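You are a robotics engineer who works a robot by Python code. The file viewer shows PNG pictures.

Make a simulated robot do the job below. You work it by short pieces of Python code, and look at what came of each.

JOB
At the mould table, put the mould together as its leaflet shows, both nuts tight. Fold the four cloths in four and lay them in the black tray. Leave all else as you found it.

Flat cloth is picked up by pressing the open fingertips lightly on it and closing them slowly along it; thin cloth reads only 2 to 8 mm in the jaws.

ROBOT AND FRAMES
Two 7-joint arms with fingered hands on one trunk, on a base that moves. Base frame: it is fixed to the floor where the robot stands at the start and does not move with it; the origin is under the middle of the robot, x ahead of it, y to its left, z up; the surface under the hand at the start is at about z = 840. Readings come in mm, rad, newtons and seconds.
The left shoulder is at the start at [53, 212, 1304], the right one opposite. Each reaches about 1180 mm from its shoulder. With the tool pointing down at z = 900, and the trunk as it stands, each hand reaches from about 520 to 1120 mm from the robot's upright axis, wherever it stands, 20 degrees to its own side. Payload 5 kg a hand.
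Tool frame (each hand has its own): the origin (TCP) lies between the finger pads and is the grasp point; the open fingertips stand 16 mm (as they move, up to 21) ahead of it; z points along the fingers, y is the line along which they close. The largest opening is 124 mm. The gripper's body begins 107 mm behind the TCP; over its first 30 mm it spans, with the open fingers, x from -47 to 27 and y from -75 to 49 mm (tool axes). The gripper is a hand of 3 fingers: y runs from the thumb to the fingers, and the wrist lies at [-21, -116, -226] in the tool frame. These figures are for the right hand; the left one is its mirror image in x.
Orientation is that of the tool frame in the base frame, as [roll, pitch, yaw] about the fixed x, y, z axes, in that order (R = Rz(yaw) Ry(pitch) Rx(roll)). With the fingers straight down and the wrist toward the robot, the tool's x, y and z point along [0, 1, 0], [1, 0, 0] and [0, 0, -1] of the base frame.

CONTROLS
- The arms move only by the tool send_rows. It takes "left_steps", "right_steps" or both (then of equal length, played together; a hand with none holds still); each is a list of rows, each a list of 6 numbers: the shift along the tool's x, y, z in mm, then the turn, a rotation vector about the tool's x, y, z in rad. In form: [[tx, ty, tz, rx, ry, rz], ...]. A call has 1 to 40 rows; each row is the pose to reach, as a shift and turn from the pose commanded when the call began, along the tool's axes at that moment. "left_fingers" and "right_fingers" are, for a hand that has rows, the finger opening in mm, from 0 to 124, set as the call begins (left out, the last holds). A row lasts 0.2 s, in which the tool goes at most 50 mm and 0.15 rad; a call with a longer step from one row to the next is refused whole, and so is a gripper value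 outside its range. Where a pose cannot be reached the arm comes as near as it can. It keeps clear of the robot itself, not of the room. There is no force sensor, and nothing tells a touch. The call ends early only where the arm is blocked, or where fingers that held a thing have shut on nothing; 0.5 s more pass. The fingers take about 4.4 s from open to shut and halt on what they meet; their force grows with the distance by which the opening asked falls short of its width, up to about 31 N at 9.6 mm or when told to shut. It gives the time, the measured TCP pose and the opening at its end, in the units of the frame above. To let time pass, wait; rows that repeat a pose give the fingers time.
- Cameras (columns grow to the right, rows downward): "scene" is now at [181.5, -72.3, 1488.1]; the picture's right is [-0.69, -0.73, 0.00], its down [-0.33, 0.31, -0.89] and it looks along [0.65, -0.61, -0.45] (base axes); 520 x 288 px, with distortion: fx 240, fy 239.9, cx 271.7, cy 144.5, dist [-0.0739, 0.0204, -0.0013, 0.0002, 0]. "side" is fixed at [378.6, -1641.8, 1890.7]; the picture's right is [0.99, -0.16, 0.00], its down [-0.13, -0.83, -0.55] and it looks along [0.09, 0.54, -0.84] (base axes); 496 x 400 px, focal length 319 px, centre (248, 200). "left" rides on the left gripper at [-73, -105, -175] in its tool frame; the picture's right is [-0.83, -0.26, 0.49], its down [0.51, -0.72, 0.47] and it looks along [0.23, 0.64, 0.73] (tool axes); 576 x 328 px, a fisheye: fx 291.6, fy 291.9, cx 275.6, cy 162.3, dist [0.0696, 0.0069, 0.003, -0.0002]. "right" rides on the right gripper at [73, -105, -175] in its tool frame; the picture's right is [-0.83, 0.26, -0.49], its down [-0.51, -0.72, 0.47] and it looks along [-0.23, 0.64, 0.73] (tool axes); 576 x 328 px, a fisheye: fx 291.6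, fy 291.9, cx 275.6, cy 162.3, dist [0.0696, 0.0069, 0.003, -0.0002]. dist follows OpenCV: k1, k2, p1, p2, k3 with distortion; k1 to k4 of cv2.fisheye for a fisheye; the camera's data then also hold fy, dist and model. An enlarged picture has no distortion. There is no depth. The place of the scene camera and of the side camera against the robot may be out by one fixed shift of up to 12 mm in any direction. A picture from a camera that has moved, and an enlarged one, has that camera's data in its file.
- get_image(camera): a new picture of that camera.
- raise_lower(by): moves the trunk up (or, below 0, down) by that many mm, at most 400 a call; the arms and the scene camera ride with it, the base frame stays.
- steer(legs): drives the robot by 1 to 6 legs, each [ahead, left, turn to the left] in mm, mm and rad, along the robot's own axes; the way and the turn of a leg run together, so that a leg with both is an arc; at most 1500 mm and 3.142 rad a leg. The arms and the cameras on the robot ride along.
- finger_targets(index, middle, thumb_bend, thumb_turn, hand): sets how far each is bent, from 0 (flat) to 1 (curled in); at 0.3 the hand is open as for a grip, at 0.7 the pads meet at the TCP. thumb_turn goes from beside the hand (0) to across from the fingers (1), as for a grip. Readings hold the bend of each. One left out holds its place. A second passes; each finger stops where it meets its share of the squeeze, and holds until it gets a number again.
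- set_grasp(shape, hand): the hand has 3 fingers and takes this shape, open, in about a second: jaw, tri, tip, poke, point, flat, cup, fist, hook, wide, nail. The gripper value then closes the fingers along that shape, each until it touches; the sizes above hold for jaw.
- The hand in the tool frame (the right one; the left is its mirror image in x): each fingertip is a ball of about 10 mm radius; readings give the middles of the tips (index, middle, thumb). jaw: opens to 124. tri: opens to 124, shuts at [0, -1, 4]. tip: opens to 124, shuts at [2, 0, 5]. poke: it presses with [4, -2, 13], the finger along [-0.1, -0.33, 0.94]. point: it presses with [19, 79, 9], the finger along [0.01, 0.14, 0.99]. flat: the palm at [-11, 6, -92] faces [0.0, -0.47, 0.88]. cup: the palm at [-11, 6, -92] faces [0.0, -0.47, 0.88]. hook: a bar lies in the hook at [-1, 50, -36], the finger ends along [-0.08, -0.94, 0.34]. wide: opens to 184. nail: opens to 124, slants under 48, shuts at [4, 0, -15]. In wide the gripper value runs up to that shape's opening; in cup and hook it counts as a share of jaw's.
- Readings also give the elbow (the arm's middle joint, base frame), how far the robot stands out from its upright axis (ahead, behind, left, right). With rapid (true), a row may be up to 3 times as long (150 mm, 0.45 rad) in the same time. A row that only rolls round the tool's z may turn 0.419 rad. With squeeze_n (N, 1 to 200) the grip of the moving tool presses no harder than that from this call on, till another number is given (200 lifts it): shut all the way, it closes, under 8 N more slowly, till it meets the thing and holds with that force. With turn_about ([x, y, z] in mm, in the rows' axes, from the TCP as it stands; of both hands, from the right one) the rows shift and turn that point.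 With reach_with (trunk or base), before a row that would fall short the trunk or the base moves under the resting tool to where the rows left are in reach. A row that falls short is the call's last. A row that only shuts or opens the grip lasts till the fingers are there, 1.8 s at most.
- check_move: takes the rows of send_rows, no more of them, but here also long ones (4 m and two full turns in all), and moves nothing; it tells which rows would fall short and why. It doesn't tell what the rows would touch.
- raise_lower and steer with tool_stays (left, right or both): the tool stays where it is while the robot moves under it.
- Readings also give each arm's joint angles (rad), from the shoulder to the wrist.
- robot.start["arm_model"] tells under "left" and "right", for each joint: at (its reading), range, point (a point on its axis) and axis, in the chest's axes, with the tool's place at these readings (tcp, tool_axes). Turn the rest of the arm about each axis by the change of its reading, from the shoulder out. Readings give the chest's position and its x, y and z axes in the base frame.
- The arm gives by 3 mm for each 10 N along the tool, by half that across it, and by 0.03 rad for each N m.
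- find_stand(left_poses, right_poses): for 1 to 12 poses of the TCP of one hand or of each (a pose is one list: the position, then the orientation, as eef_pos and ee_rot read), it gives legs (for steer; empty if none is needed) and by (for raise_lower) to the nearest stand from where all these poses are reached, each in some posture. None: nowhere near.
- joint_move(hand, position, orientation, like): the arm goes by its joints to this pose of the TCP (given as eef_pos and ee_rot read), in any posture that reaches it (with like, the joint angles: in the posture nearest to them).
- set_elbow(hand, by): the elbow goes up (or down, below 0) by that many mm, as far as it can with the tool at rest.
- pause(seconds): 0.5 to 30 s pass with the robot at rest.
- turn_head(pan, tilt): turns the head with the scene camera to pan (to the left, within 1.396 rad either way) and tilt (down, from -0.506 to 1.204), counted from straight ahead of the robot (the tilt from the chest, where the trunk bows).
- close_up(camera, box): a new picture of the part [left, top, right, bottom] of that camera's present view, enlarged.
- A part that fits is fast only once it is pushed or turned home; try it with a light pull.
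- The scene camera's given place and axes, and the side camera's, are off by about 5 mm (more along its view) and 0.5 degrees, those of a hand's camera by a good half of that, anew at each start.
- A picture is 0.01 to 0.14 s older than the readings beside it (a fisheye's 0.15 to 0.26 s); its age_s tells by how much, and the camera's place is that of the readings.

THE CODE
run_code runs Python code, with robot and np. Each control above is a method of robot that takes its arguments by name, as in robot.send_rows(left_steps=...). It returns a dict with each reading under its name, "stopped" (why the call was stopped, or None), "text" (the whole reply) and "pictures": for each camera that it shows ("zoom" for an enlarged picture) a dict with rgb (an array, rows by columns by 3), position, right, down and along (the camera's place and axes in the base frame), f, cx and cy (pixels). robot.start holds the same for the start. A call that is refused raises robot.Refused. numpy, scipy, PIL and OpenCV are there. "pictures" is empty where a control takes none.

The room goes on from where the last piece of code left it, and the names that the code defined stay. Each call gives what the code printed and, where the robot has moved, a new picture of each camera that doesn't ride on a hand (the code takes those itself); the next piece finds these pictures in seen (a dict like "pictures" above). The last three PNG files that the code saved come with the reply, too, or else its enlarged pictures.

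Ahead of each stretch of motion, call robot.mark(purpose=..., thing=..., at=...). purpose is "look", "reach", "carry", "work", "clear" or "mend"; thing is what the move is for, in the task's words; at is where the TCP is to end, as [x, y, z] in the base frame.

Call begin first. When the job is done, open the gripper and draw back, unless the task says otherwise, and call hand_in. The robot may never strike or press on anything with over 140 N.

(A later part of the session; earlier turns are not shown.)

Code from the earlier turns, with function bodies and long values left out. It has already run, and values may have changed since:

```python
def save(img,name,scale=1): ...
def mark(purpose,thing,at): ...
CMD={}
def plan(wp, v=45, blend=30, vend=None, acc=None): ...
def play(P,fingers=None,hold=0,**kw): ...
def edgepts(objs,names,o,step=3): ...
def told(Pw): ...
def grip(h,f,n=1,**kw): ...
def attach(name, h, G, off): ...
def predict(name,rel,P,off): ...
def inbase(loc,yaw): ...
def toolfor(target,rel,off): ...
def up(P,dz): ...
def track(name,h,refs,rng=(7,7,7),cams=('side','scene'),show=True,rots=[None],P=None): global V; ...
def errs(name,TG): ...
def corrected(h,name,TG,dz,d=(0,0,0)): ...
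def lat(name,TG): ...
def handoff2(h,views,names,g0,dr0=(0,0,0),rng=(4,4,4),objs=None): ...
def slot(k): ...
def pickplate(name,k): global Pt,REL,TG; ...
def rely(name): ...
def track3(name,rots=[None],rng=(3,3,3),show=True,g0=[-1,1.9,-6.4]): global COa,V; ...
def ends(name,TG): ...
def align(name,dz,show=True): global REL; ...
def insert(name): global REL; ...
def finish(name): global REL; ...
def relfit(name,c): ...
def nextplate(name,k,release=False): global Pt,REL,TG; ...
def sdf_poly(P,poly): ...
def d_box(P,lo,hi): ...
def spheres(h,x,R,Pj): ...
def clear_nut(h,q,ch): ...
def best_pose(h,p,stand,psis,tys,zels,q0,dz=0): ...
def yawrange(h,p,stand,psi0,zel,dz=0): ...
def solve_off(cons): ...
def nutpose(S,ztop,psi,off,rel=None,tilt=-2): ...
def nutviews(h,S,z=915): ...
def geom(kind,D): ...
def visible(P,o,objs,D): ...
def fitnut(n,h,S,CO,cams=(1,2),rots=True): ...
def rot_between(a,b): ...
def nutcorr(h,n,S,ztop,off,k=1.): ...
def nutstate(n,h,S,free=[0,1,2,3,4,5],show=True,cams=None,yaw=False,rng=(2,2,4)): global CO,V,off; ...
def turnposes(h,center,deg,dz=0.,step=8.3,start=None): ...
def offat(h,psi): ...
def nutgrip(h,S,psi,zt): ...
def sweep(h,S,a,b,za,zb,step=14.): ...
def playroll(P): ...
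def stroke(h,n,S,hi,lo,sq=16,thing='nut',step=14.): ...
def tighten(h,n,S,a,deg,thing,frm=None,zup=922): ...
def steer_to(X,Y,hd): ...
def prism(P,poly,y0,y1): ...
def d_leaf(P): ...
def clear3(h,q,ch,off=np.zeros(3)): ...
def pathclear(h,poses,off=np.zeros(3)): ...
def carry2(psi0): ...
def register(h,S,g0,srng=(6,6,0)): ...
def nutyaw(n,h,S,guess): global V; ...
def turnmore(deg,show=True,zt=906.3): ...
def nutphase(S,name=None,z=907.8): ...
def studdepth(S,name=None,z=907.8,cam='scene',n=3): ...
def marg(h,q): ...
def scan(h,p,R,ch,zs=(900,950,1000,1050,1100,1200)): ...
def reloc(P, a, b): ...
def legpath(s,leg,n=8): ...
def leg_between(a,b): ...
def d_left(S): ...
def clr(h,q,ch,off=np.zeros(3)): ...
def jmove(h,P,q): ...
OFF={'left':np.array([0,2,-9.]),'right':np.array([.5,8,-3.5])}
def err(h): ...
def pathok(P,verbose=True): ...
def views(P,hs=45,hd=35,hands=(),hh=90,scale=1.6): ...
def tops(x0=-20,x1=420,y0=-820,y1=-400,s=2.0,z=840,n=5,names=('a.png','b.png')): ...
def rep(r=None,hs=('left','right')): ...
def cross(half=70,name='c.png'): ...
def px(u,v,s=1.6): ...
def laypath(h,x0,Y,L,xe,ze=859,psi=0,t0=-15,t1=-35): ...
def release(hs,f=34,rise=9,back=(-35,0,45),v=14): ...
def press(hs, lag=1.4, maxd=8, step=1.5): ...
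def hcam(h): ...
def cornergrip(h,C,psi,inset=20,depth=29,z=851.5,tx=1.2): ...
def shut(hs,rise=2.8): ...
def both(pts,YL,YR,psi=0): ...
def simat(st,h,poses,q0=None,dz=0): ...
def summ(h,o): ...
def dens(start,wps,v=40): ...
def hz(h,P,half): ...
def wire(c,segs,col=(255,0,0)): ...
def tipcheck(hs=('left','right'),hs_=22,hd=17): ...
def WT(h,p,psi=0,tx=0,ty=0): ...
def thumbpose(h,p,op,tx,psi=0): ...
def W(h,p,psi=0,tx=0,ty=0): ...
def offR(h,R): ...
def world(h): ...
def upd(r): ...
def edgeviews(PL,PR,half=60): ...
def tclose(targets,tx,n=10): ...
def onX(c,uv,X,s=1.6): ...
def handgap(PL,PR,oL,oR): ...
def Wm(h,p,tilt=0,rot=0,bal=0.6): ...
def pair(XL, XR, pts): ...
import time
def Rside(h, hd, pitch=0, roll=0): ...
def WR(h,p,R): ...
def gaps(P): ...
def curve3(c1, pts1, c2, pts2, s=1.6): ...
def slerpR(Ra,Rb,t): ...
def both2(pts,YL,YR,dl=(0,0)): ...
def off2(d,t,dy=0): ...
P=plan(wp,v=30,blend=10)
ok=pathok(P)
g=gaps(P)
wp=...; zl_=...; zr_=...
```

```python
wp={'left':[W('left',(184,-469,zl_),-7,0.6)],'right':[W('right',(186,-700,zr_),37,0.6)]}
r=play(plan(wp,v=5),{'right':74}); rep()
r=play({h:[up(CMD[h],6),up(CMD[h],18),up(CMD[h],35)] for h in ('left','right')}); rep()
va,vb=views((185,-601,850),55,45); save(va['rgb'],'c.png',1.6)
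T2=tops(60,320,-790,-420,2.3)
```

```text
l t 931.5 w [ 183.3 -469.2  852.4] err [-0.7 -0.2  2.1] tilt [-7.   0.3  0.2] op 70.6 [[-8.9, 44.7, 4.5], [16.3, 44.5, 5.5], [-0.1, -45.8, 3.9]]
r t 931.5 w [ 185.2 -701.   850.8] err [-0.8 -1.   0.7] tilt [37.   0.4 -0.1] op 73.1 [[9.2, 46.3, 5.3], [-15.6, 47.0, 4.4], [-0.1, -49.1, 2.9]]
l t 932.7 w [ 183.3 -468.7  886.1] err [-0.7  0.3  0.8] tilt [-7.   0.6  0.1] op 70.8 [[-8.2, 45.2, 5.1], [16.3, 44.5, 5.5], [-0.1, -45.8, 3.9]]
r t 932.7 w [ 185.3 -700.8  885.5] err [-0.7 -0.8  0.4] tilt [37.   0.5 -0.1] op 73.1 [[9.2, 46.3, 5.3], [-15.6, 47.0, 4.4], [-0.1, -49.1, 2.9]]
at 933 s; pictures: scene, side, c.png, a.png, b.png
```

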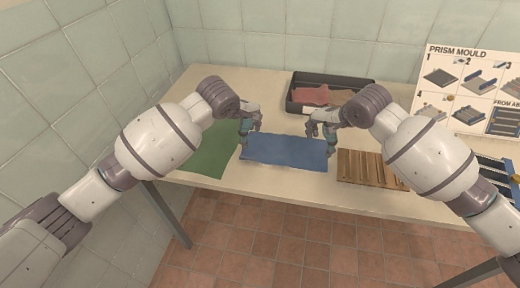

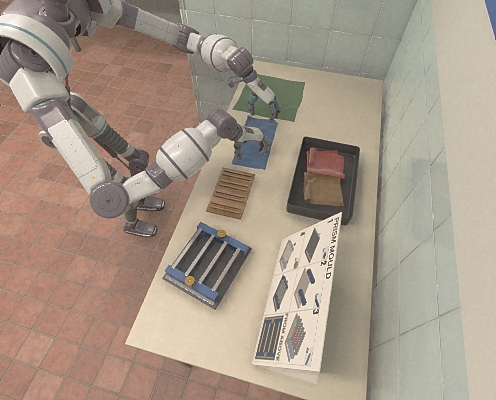

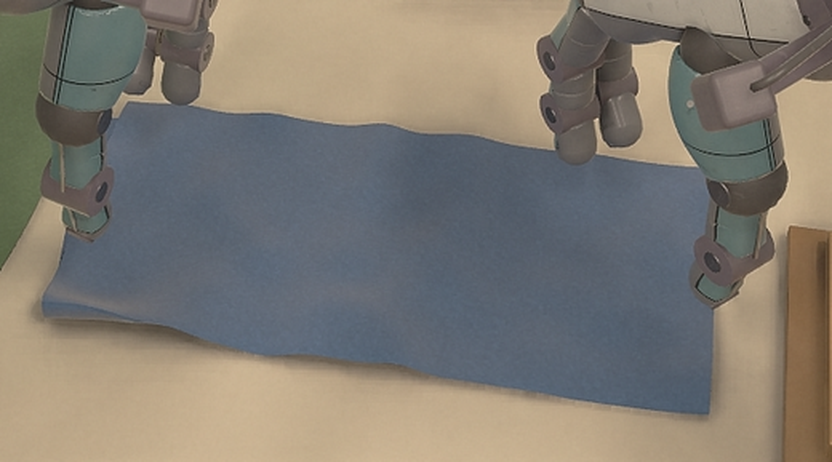

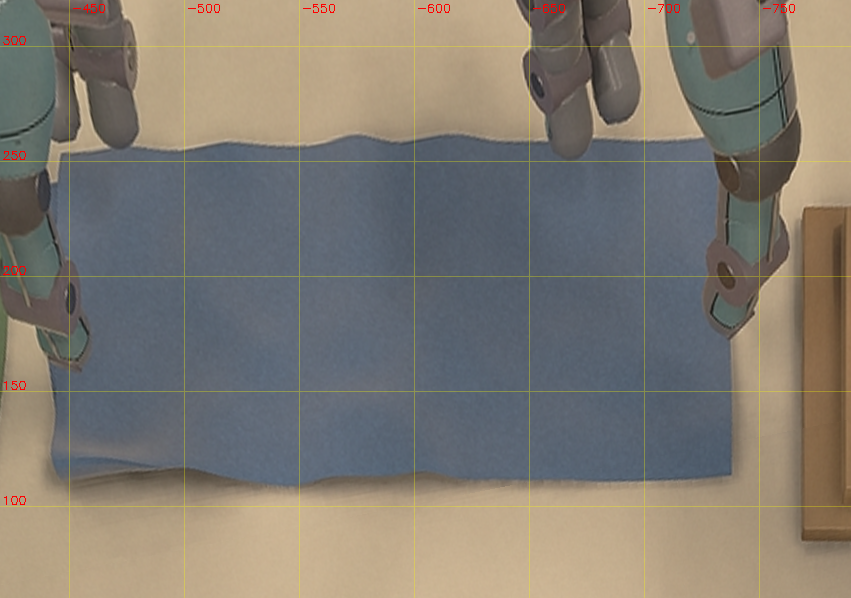

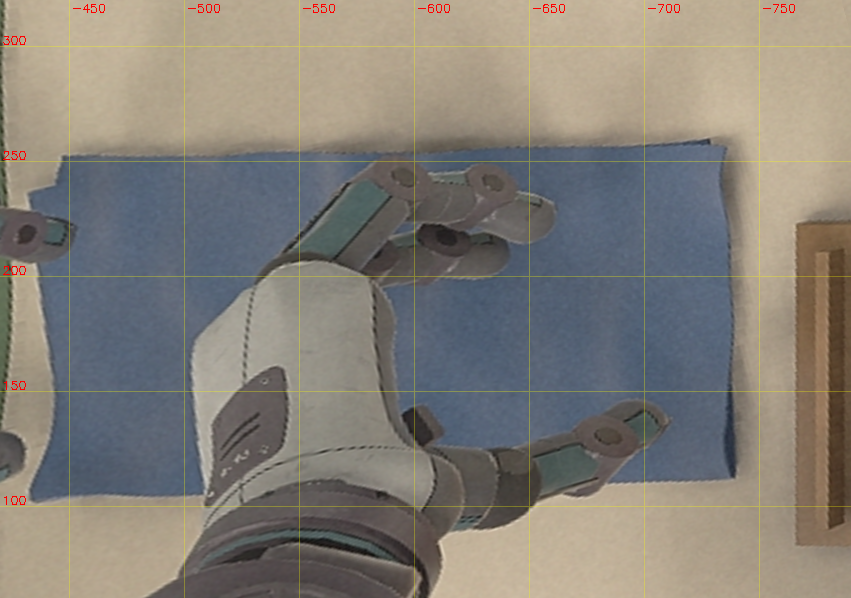

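```python
XR,XL=133,227; YM=-590
wp={'left':[W('left',(222,-490,915),-48,0),Wm('left',(XL+6,-545,910)),Wm('left',(XL,YM,882)),Wm('left',(XL,YM,854.5))],
    'right':[W('right',(155,-680,915),65,0),Wm('right',(XR-4,-635,910)),Wm('right',(XR,YM,882)),Wm('right',(XR,YM,853))]}
P=plan(wp,v=40,blend=20); ok=pathok(P); g=gaps(P); print(ok,g)
if ok and min(g)>=7:
    mark('reach','blue cloth, middle ridge for the second fold',(XL,YM,853))
    r=play(P,{'left':62,'right':62}); rep()
    press(['left','right'],lag=1.3,step=1.2); rep()
    va,vb=views((185,YM,850),55,45)
```

```text
left 16 rows {'leaf': 394, 'back': 424, 'left': 197, 'table': 30} err 0.0 marg 0.58 elb [-157. -300. 1071.] q [ 1.37  0.3  -0.97  1.12  1.48 -1.37 -1.12]
right 16 rows {'leaf': 362, 'back': 487, 'left': 597, 'table': 28} err 0.0 marg 0.69 elb [ -125. -1051.  1022.] q [ 1.17  0.52 -0.92  1.6   1.3  -1.24 -0.65]
True [138, 134, 121, 110, 100, 93, 85, 72, 60, 52, 47, 43, 36, 21, 10, 10]
l t 936.4 w [ 226.6 -590.4  855.1] err [-0.4 -0.4  0.6] tilt [-89.9   0.6   0. ] op 61.5 [[-8.0, 40.9, 5.1], [15.9, 41.2, 4.1], [-0.1, -41.5, 4.0]]
r t 936.4 w [ 132.2 -590.6  853.9] err [-0.8 -0.6  0.9] tilt [89.8  0.4  0. ] op 61.5 [[8.9, 39.9, 4.4], [-15.6, 40.8, 4.9], [1.0, -42.6, 2.8]]
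pressed {'left': (np.float64(851.2), np.float64(1.1)), 'right': (np.float64(850.4), np.float64(1.1))}
l t 938.3 w [ 226.1 -590.7  851.2] err [-0.9 -0.7  1.7] tilt [-89.8   0.4   0.2] op 61.3 [[-8.0, 40.9, 5.1], [15.6, 39.7, 5.0], [-0.1, -41.5, 4.0]]
r t 938.3 w [ 131.7 -590.7  850.4] err [-1.3 -0.7  2. ] tilt [89.8  0.2 -0.1] op 61.6 [[8.9, 39.9, 4.4], [-16.8, 39.8, 4.9], [1.0, -42.6, 2.8]]
at 938 s; pictures: scene, side, a.png, b.png
```

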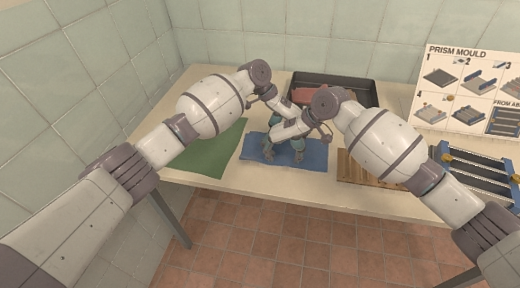

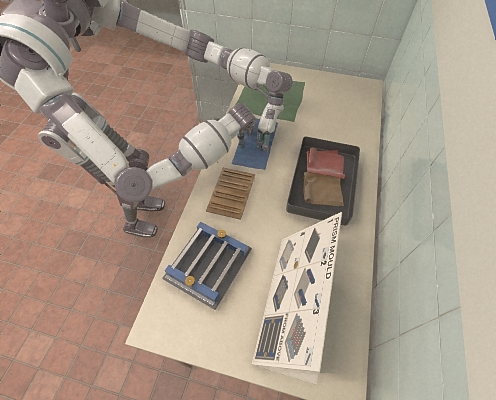

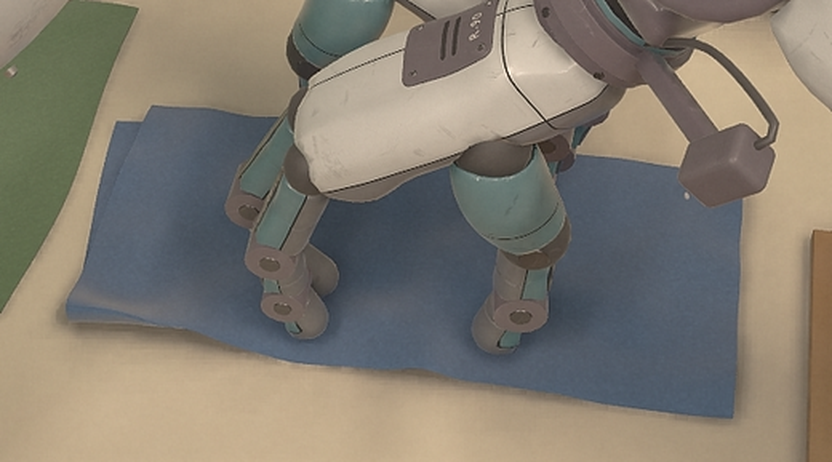

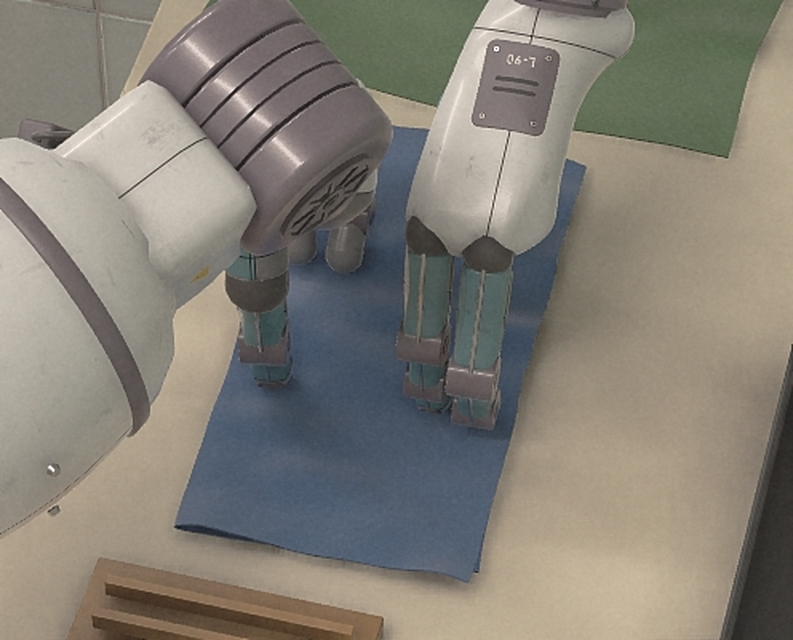

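```python
mark('work','blue cloth, raise and pinch the middle ridge',(XL,YM,853))
r=play({'left':[CMD['left']],'right':[CMD['right']]},{'left':54,'right':54}); rep()
va,vb=views((185,YM,850),45,38)
```

```text
l t 939.2 w [ 226.3 -590.5  850.3] err [-0.7 -0.5  0.8] tilt [-89.9   0.5   0.1] op 38.6 [[-7.7, 24.8, 2.9], [15.7, 28.7, 2.6], [-1.6, -17.7, 1.1]]
r t 939.2 w [ 131.8 -590.6  849. ] err [-1.2 -0.6  0.6] tilt [90.   0.3  0. ] op 36.0 [[8.2, 21.8, 2.0], [-14.9, 27.6, 3.3], [0.9, -16.0, 0.9]]
at 940 s; pictures: scene, side, a.png, b.png
```

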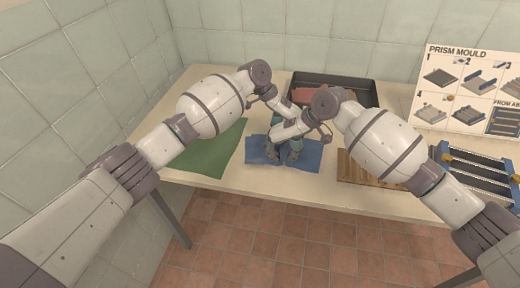

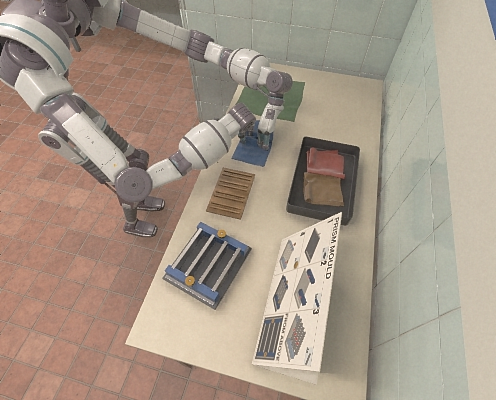

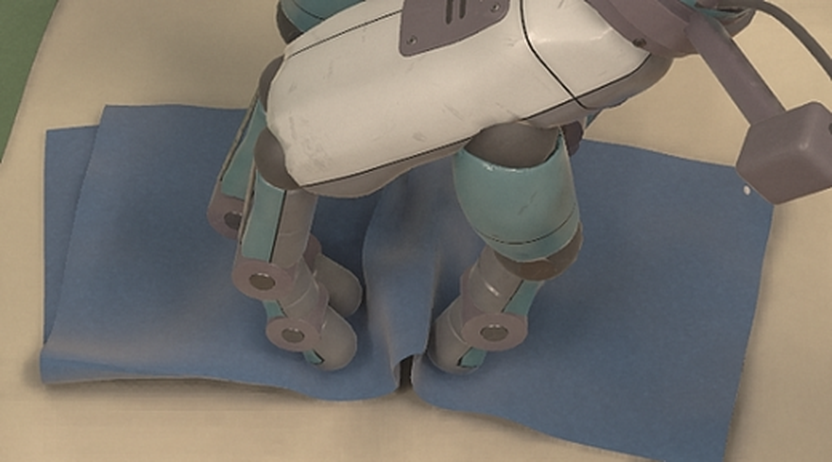

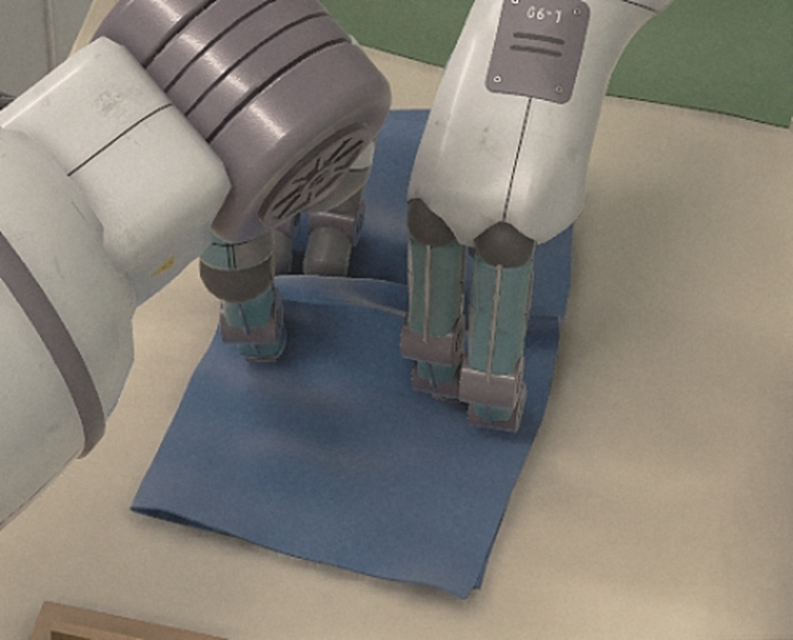

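```python
zl=hz('left',world('left'),80); save(zl['rgb'],'a.png',1.4)
zr=hz('right',world('right'),80); save(zr['rgb'],'b.png',1.4)
```

```text
at 940 s; pictures: a.png, b.png
```

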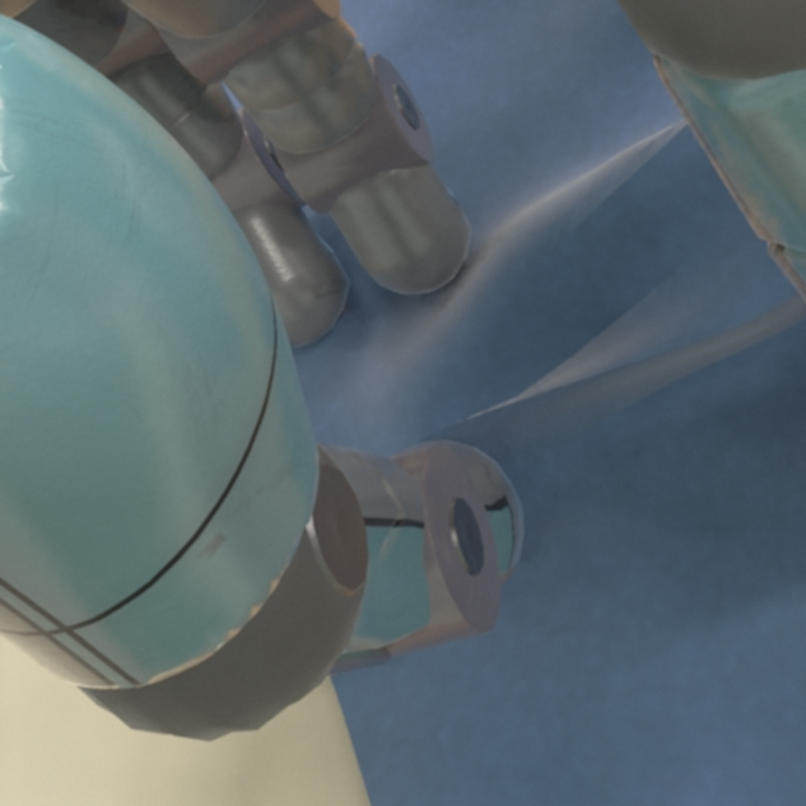

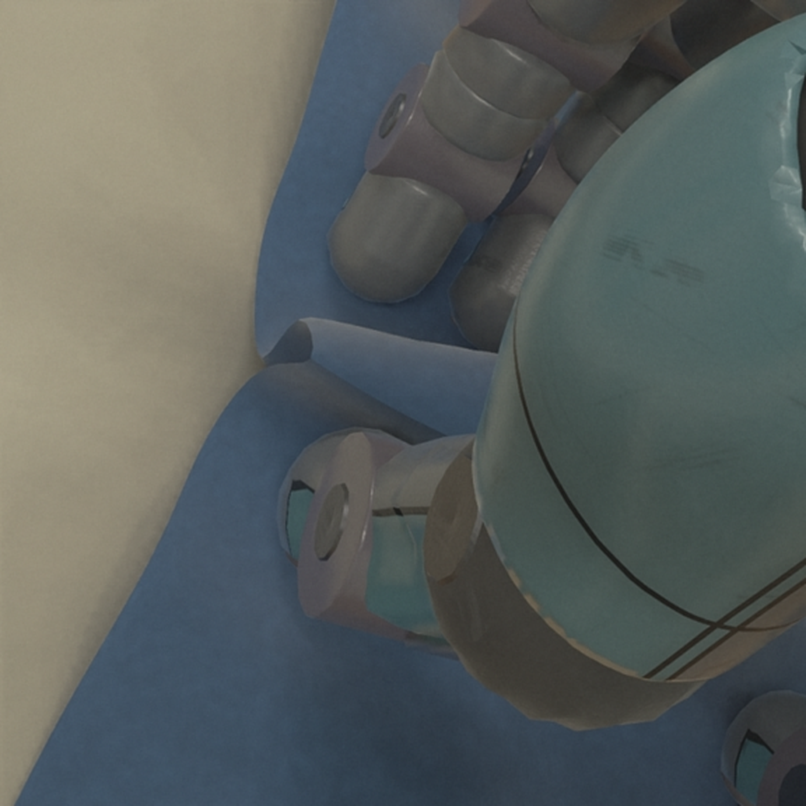

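```python
r=play({'right':[up(CMD['right'],1.5)]},{'right':20}); rep(hs=['right'])
va,vb=views((185,YM,850),45,38)
zl=hz('left',world('left')+[-20,0,0],90); save(zl['rgb'],'c.png',1.4)
```

```text
r t 940.4 w [ 131.6 -591.7  850.2] err [-1.4 -1.7  0.3] tilt [89.8  0.4  0. ] op 21.8 [[8.2, 13.5, 2.3], [-15.4, 16.2, 1.8], [0.7, -6.1, -1.8]]
at 941 s; pictures: scene, side, a.png, b.png, c.png
```

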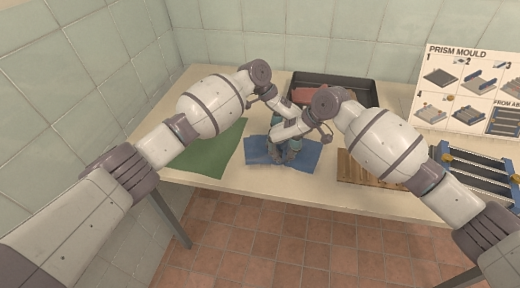

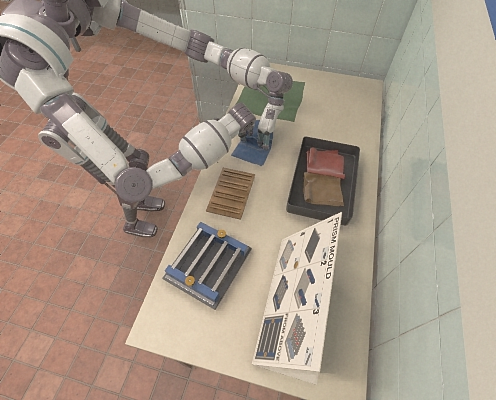

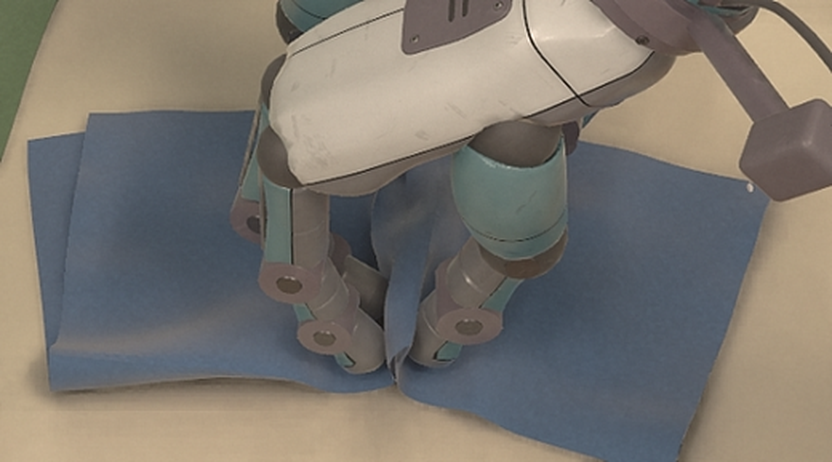

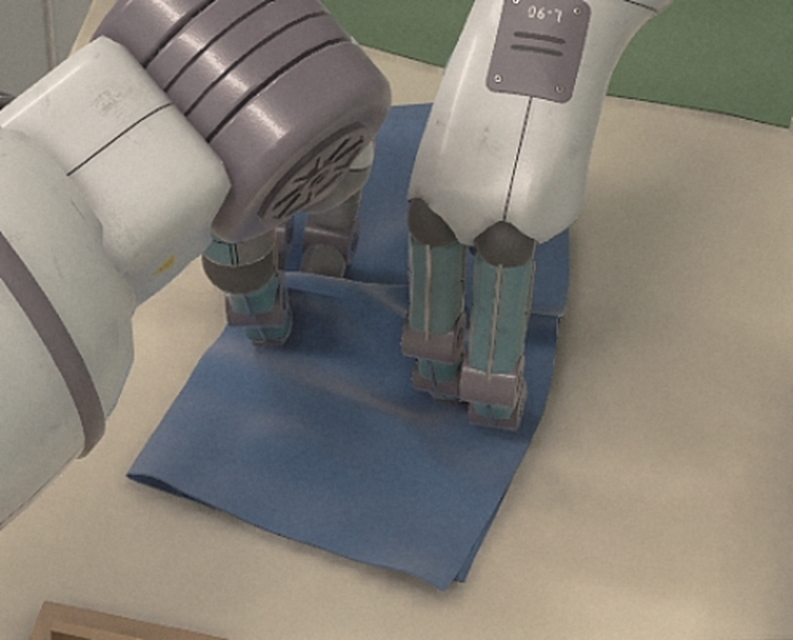

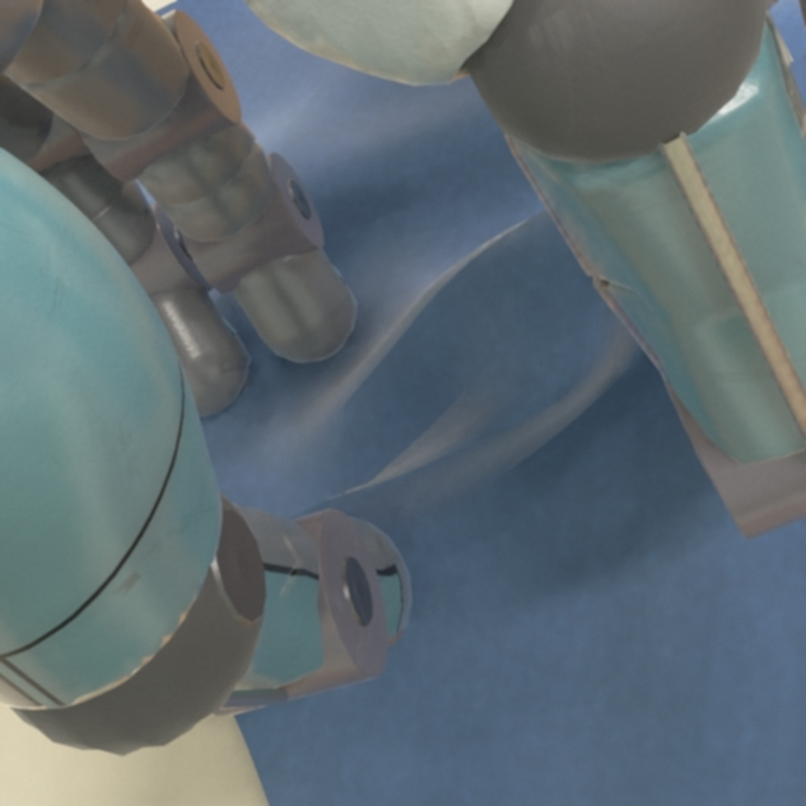

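```python
r=shut(['right'],rise=3.0)
r=play({'right':[up(CMD['right'],7),up(CMD['right'],14),up(CMD['right'],20)]}); rep()
va,vb=views((185,YM,855),45,38)
zl=hz('left',world('left')+[-20,0,0],90); save(zl['rgb'],'c.png',1.4)
```

```text
r t 942.6 w [ 132.2 -591.2  853.3] err [-0.8 -1.2  0.4] tilt [90.   0.4  0. ] op 5.7 [[4.2, 10.6, 3.5], [-15.7, 11.3, 4.1], [-2.1, -8.9, 2.4]]
l t 943.8 w [ 225.6 -590.8  850.9] err [-1.4 -0.8  1.4] tilt [-89.9   0.5   0. ] op 31.6 [[-7.5, 24.4, 5.3], [16.3, 25.8, 4.2], [-0.6, -25.8, 3.5]]
r t 943.8 w [ 131.9 -591.6  872.1] err [-1.1 -1.6 -0.8] tilt [89.8  0.4  0. ] op 5.6 [[4.2, 10.6, 3.5], [-15.7, 11.3, 4.1], [-2.1, -8.9, 2.4]]
at 944 s; pictures: scene, side, a.png, b.png, c.png
```

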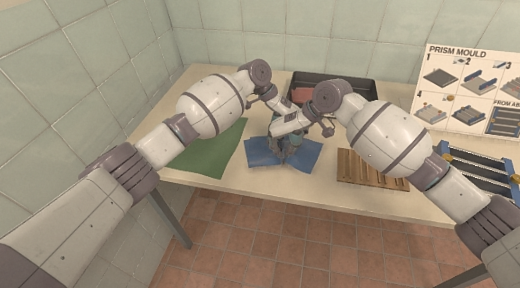

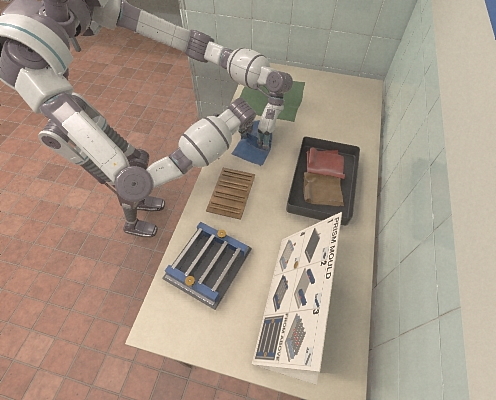

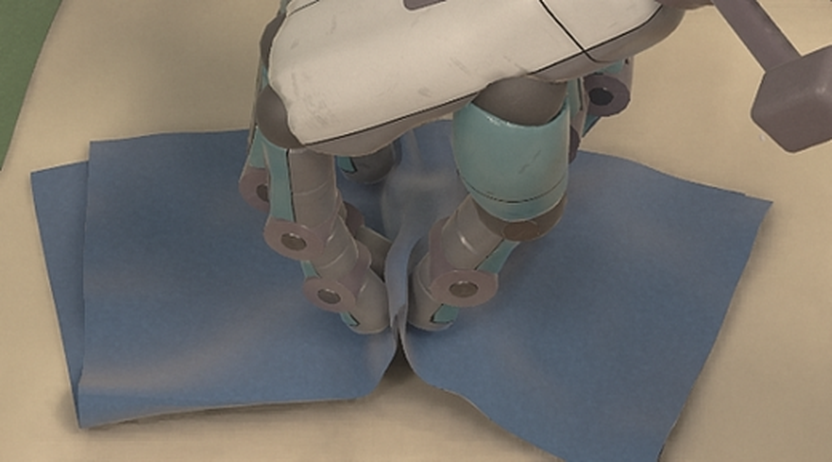

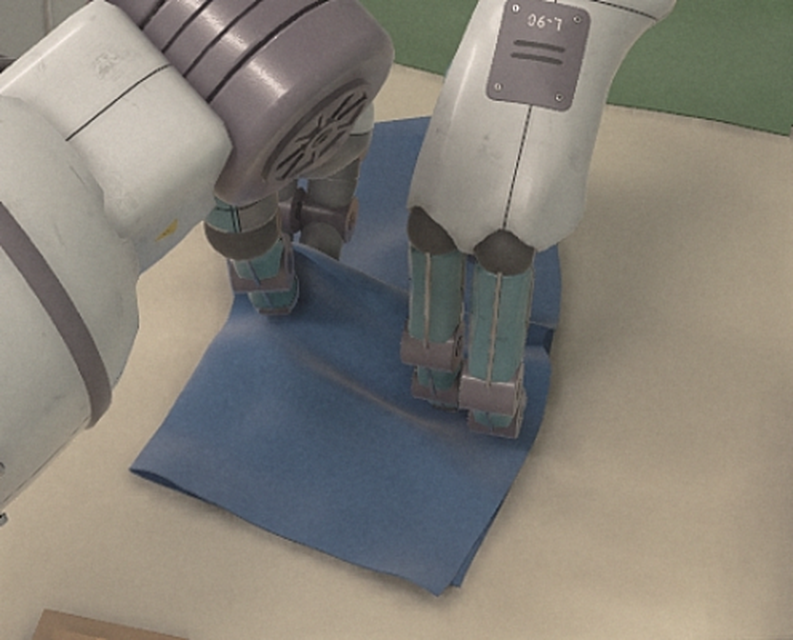

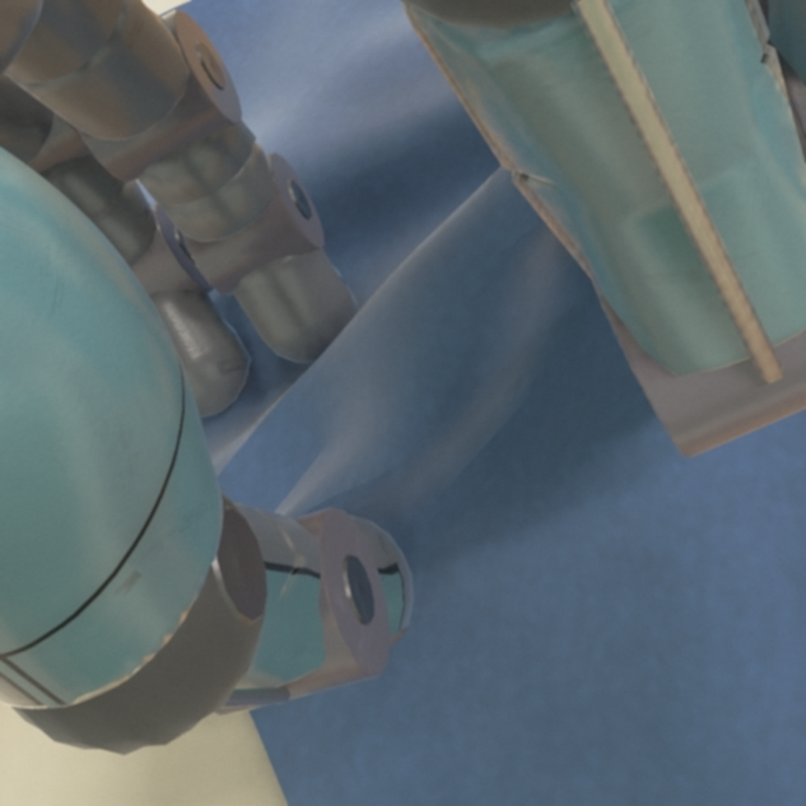

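```python
r=play({'left':[CMD['left']]},{'left':18}); rep(hs=['left'])
zl=hz('left',world('left')+[-20,0,0],90); save(zl['rgb'],'c.png',1.4)
va,vb=views((185,YM,855),45,38)
```

```text
l t 944.7 w [ 225.9 -590.5  850. ] err [-1.1 -0.5  0.5] tilt [-89.9   0.6   0. ] op 16.9 [[-8.9, 14.0, 3.4], [15.7, 13.6, 2.0], [-2.0, -6.1, -1.4]]
at 945 s; pictures: scene, side, c.png, a.png, b.png
```

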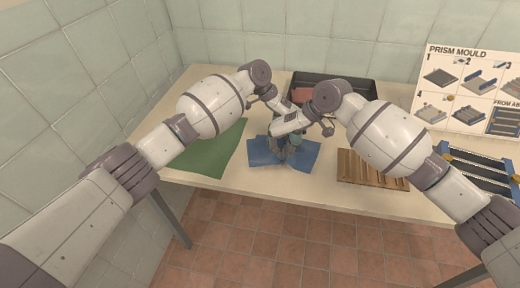

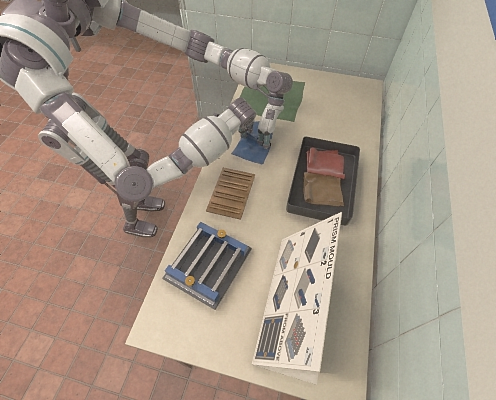

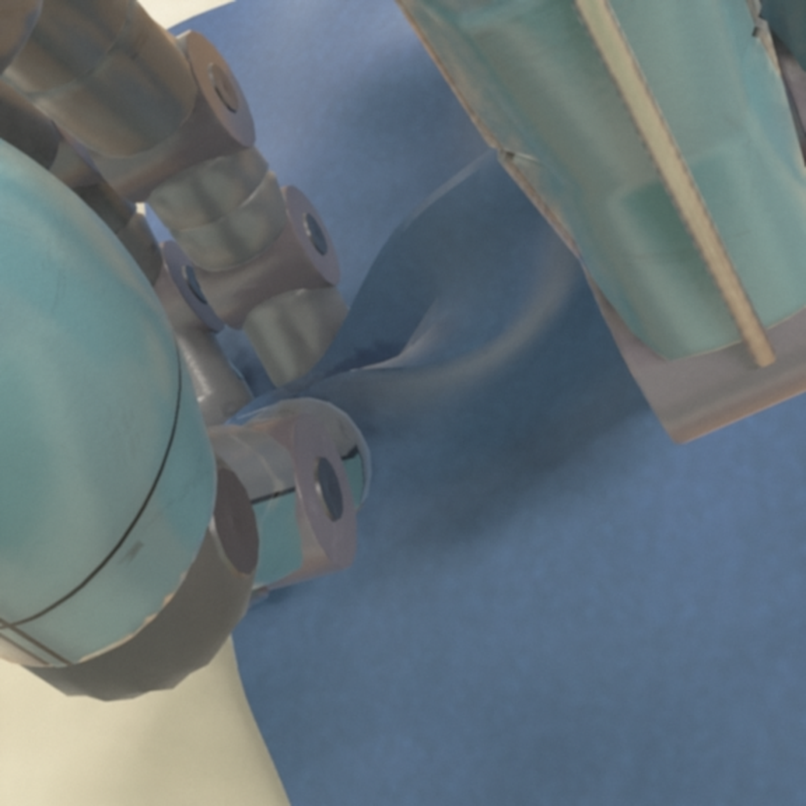

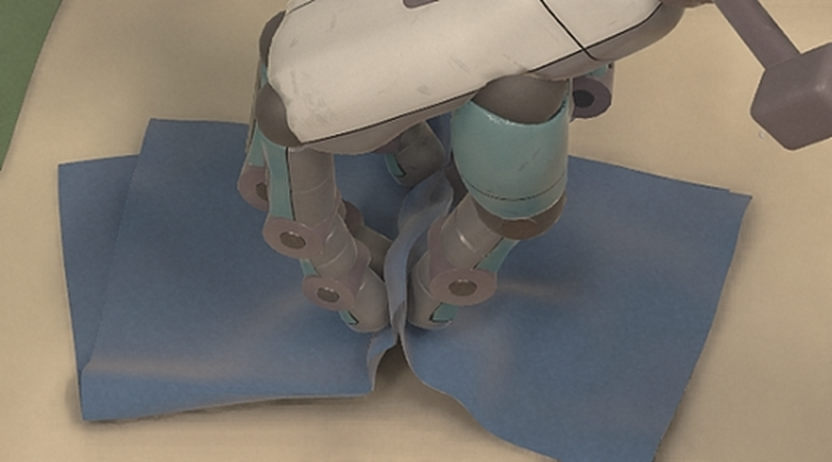

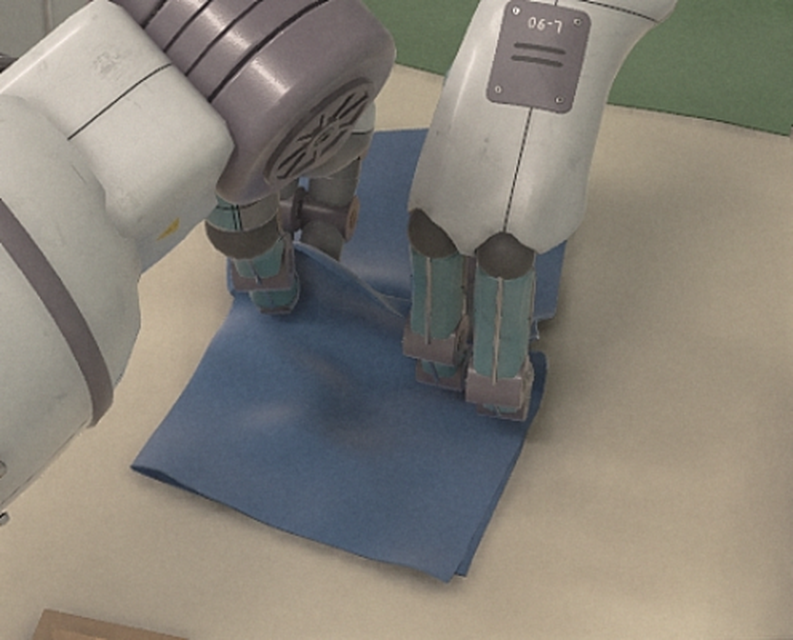

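```python
mark('mend','blue cloth, take it up to refold',world('left')+[0,0,10])
r=play({'left':[up(CMD['left'],3),up(CMD['left'],6),up(CMD['left'],8.5)]}); rep(hs=['left'])
r=shut(['left'],rise=0)
zl=hz('left',world('left')+[-20,0,0],90); save(zl['rgb'],'c.png',1.4)
va,vb=views((185,YM,855),45,38)
```

```text
l t 945.8 w [ 226.5 -590.2  858.6] err [-0.5 -0.2  0.6] tilt [-89.9   0.6   0.1] op 11.2 [[-8.8, 13.7, 3.8], [16.9, 14.6, 4.5], [0.5, -14.2, 3.3]]
l t 946.7 w [ 226.6 -590.3  858.6] err [-0.4 -0.3  0.6] tilt [-89.9   0.6   0.1] op 6.4 [[-9.8, 11.2, 3.5], [15.1, 11.0, 2.5], [-1.2, -7.9, 2.4]]
at 947 s; pictures: scene, side, c.png, a.png, b.png
```

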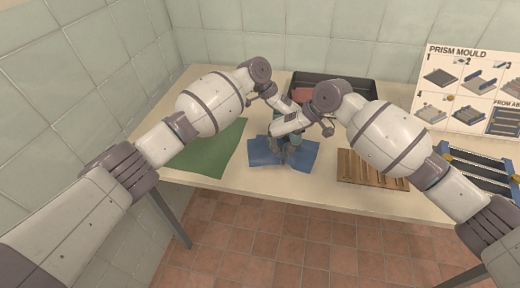

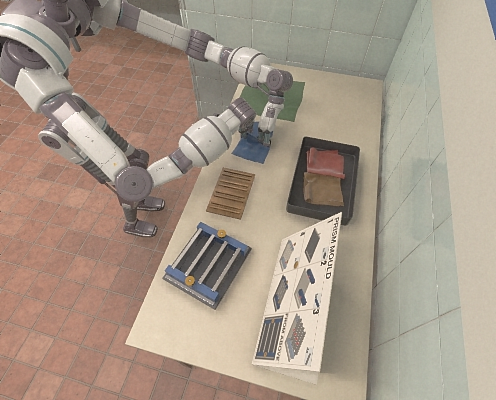

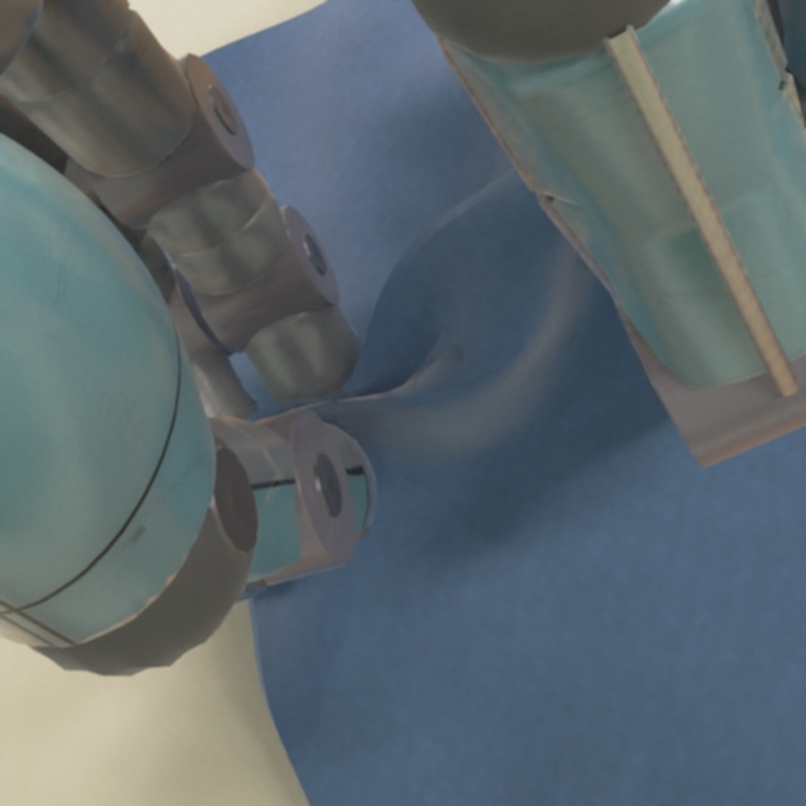

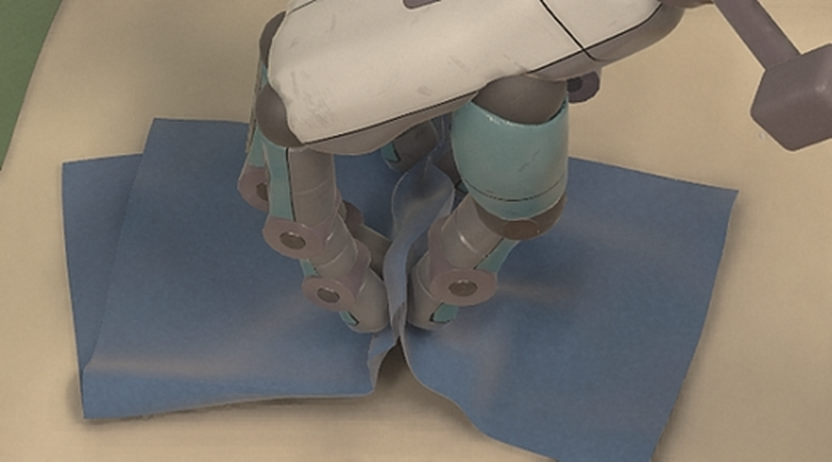

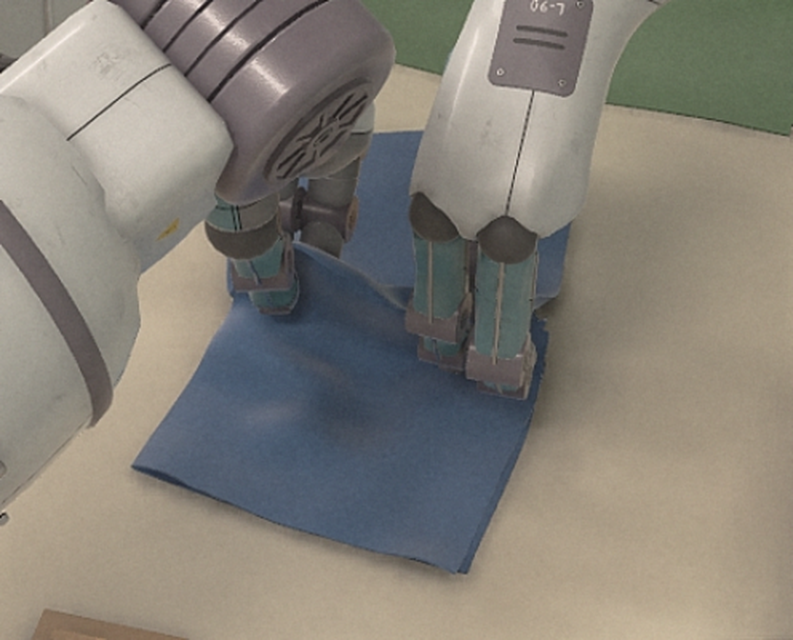

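```python
mark('mend','blue cloth, hang it up to refold',(215,-500,1230))
r=play({'right':[CMD['right'],up(CMD['right'],3),up(CMD['right'],8)]},{'right':36}); rep(hs=['right'])
wp={'left':[Wm('left',(236,YM+5,880)),W('left',(240,-560,990),-80,-5),W('left',(225,-515,1130),-65,-15),W('left',(215,-495,1215),-55,-22)],
    'right':[Wm('right',(122,YM-15,920)),WR('right',(115,-690,980),Rside('right',90,70)),WR('right',(125,-715,1010),Rside('right',90,48)),WR('right',(135,-700,1010),Rside('right',88,30))]}
P=plan(wp,v=38,blend=20); ok=pathok(P); g=gaps(P); print(ok,g)
if ok and min(g)>=7:
    r=play(P); rep()
    time.sleep(1)
    va,vb=views(world('left')+[0,0,-170],85,75)
    zr=hz('right',world('left')+[0,-20,-200],140); save(zr['rgb'],'c.png',1.5)
```

```text
r t 948.4 w [ 132.1 -591.3  881. ] err [-0.9 -1.3  0.1] tilt [89.8  0.4  0. ] op 37.9 [[8.5, 27.7, 5.6], [-15.7, 26.8, 3.9], [-0.3, -28.1, 2.5]]
left 24 rows {'leaf': 397, 'back': 419, 'left': 181, 'table': 41} err 0.0 marg 0.6 elb [-208. -165. 1141.] q [ 1.45  0.6  -0.63  1.63  1.5  -1.23 -0.35]
right 24 rows {'leaf': 350, 'back': 524, 'left': 602, 'table': 70} err 0.0 marg 0.36 elb [ -315. -1161.   943.] q [ 0.6   0.68 -0.27  2.08  0.93 -0.85  1.11]
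True [23, 35, 38, 37, 35, 34, 33, 33, 36, 36, 39, 44, 52, 61, 72, 84, 103, 130, 161, 194, 223, 250, 258, 258]
l t 954.5 w [ 214.2 -494.7 1216. ] err [-0.8  0.3  1. ] tilt [-55.1 -22.2   0.1] op 0.0 [[-10.8, 6.9, 4.1], [15.0, 10.8, 4.6], [4.3, -5.6, 2.2]]
r t 954.5 w [ 134.5 -701.7 1010. ] err [-0.5 -1.7  0. ] tilt [-2.1  0.2 60. ] op 37.9 [[8.7, 27.7, 5.4], [-15.7, 26.8, 3.9], [-0.3, -28.1, 2.5]]
at 955 s; pictures: scene, side, a.png, b.png, c.png
```

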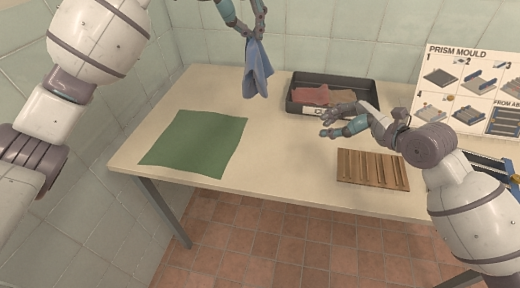

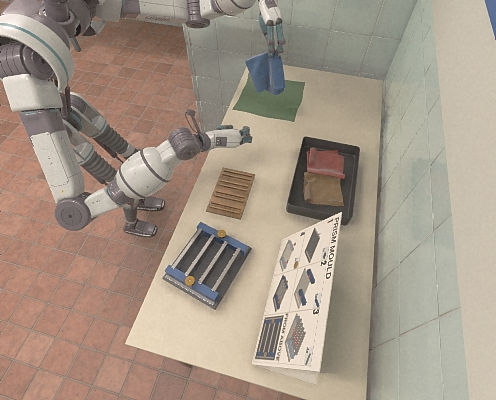

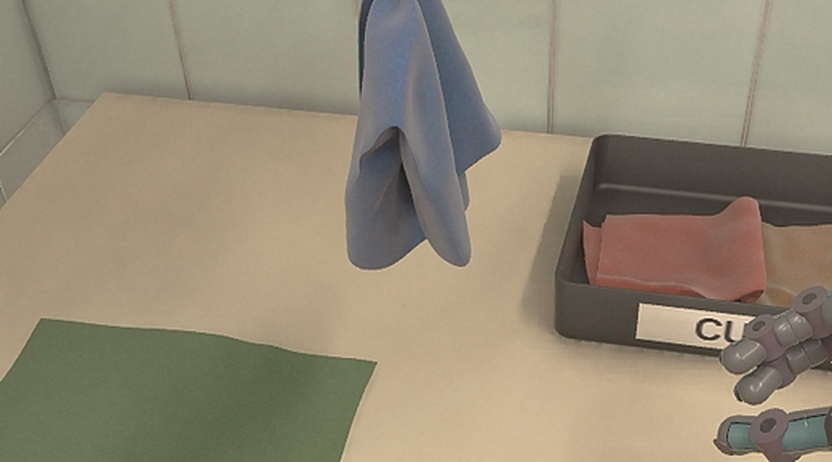

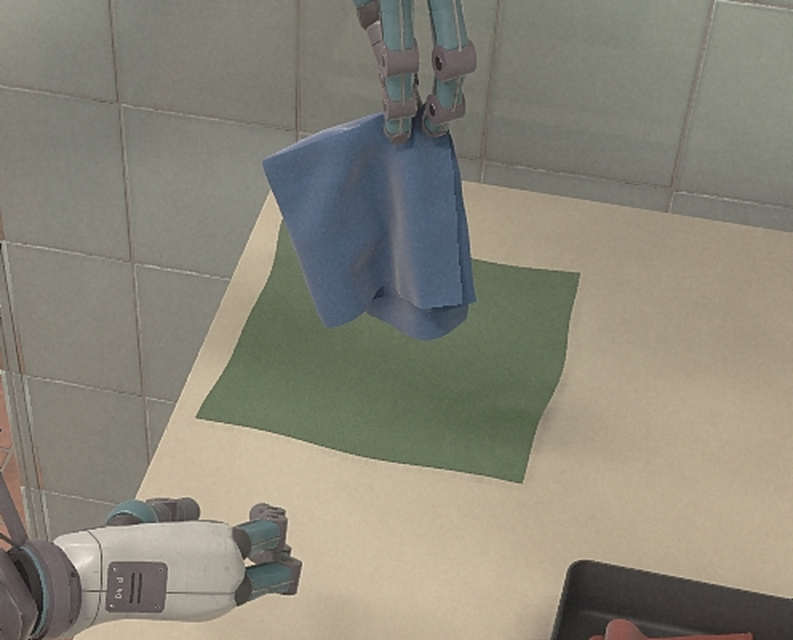

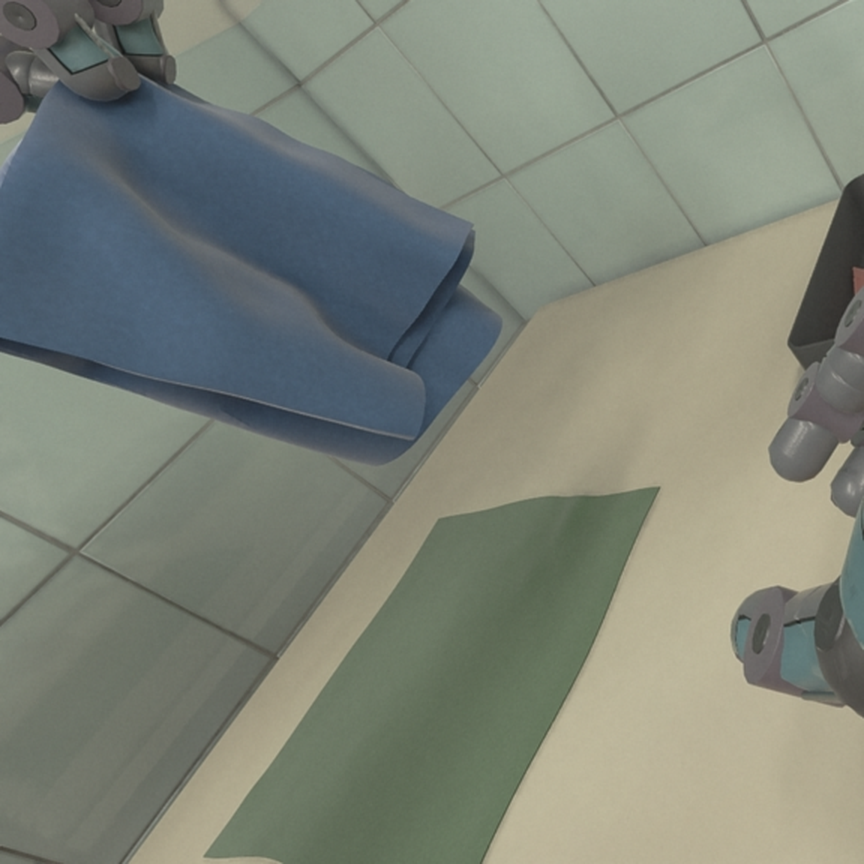

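```python
va,vb=views(world('left')+[-10,-15,-130],40,34)
zr=hz('right',world('left')+[-10,-15,-140],75); save(zr['rgb'],'c.png',1.6)
```

```text
at 955 s; pictures: a.png, b.png, c.png
```

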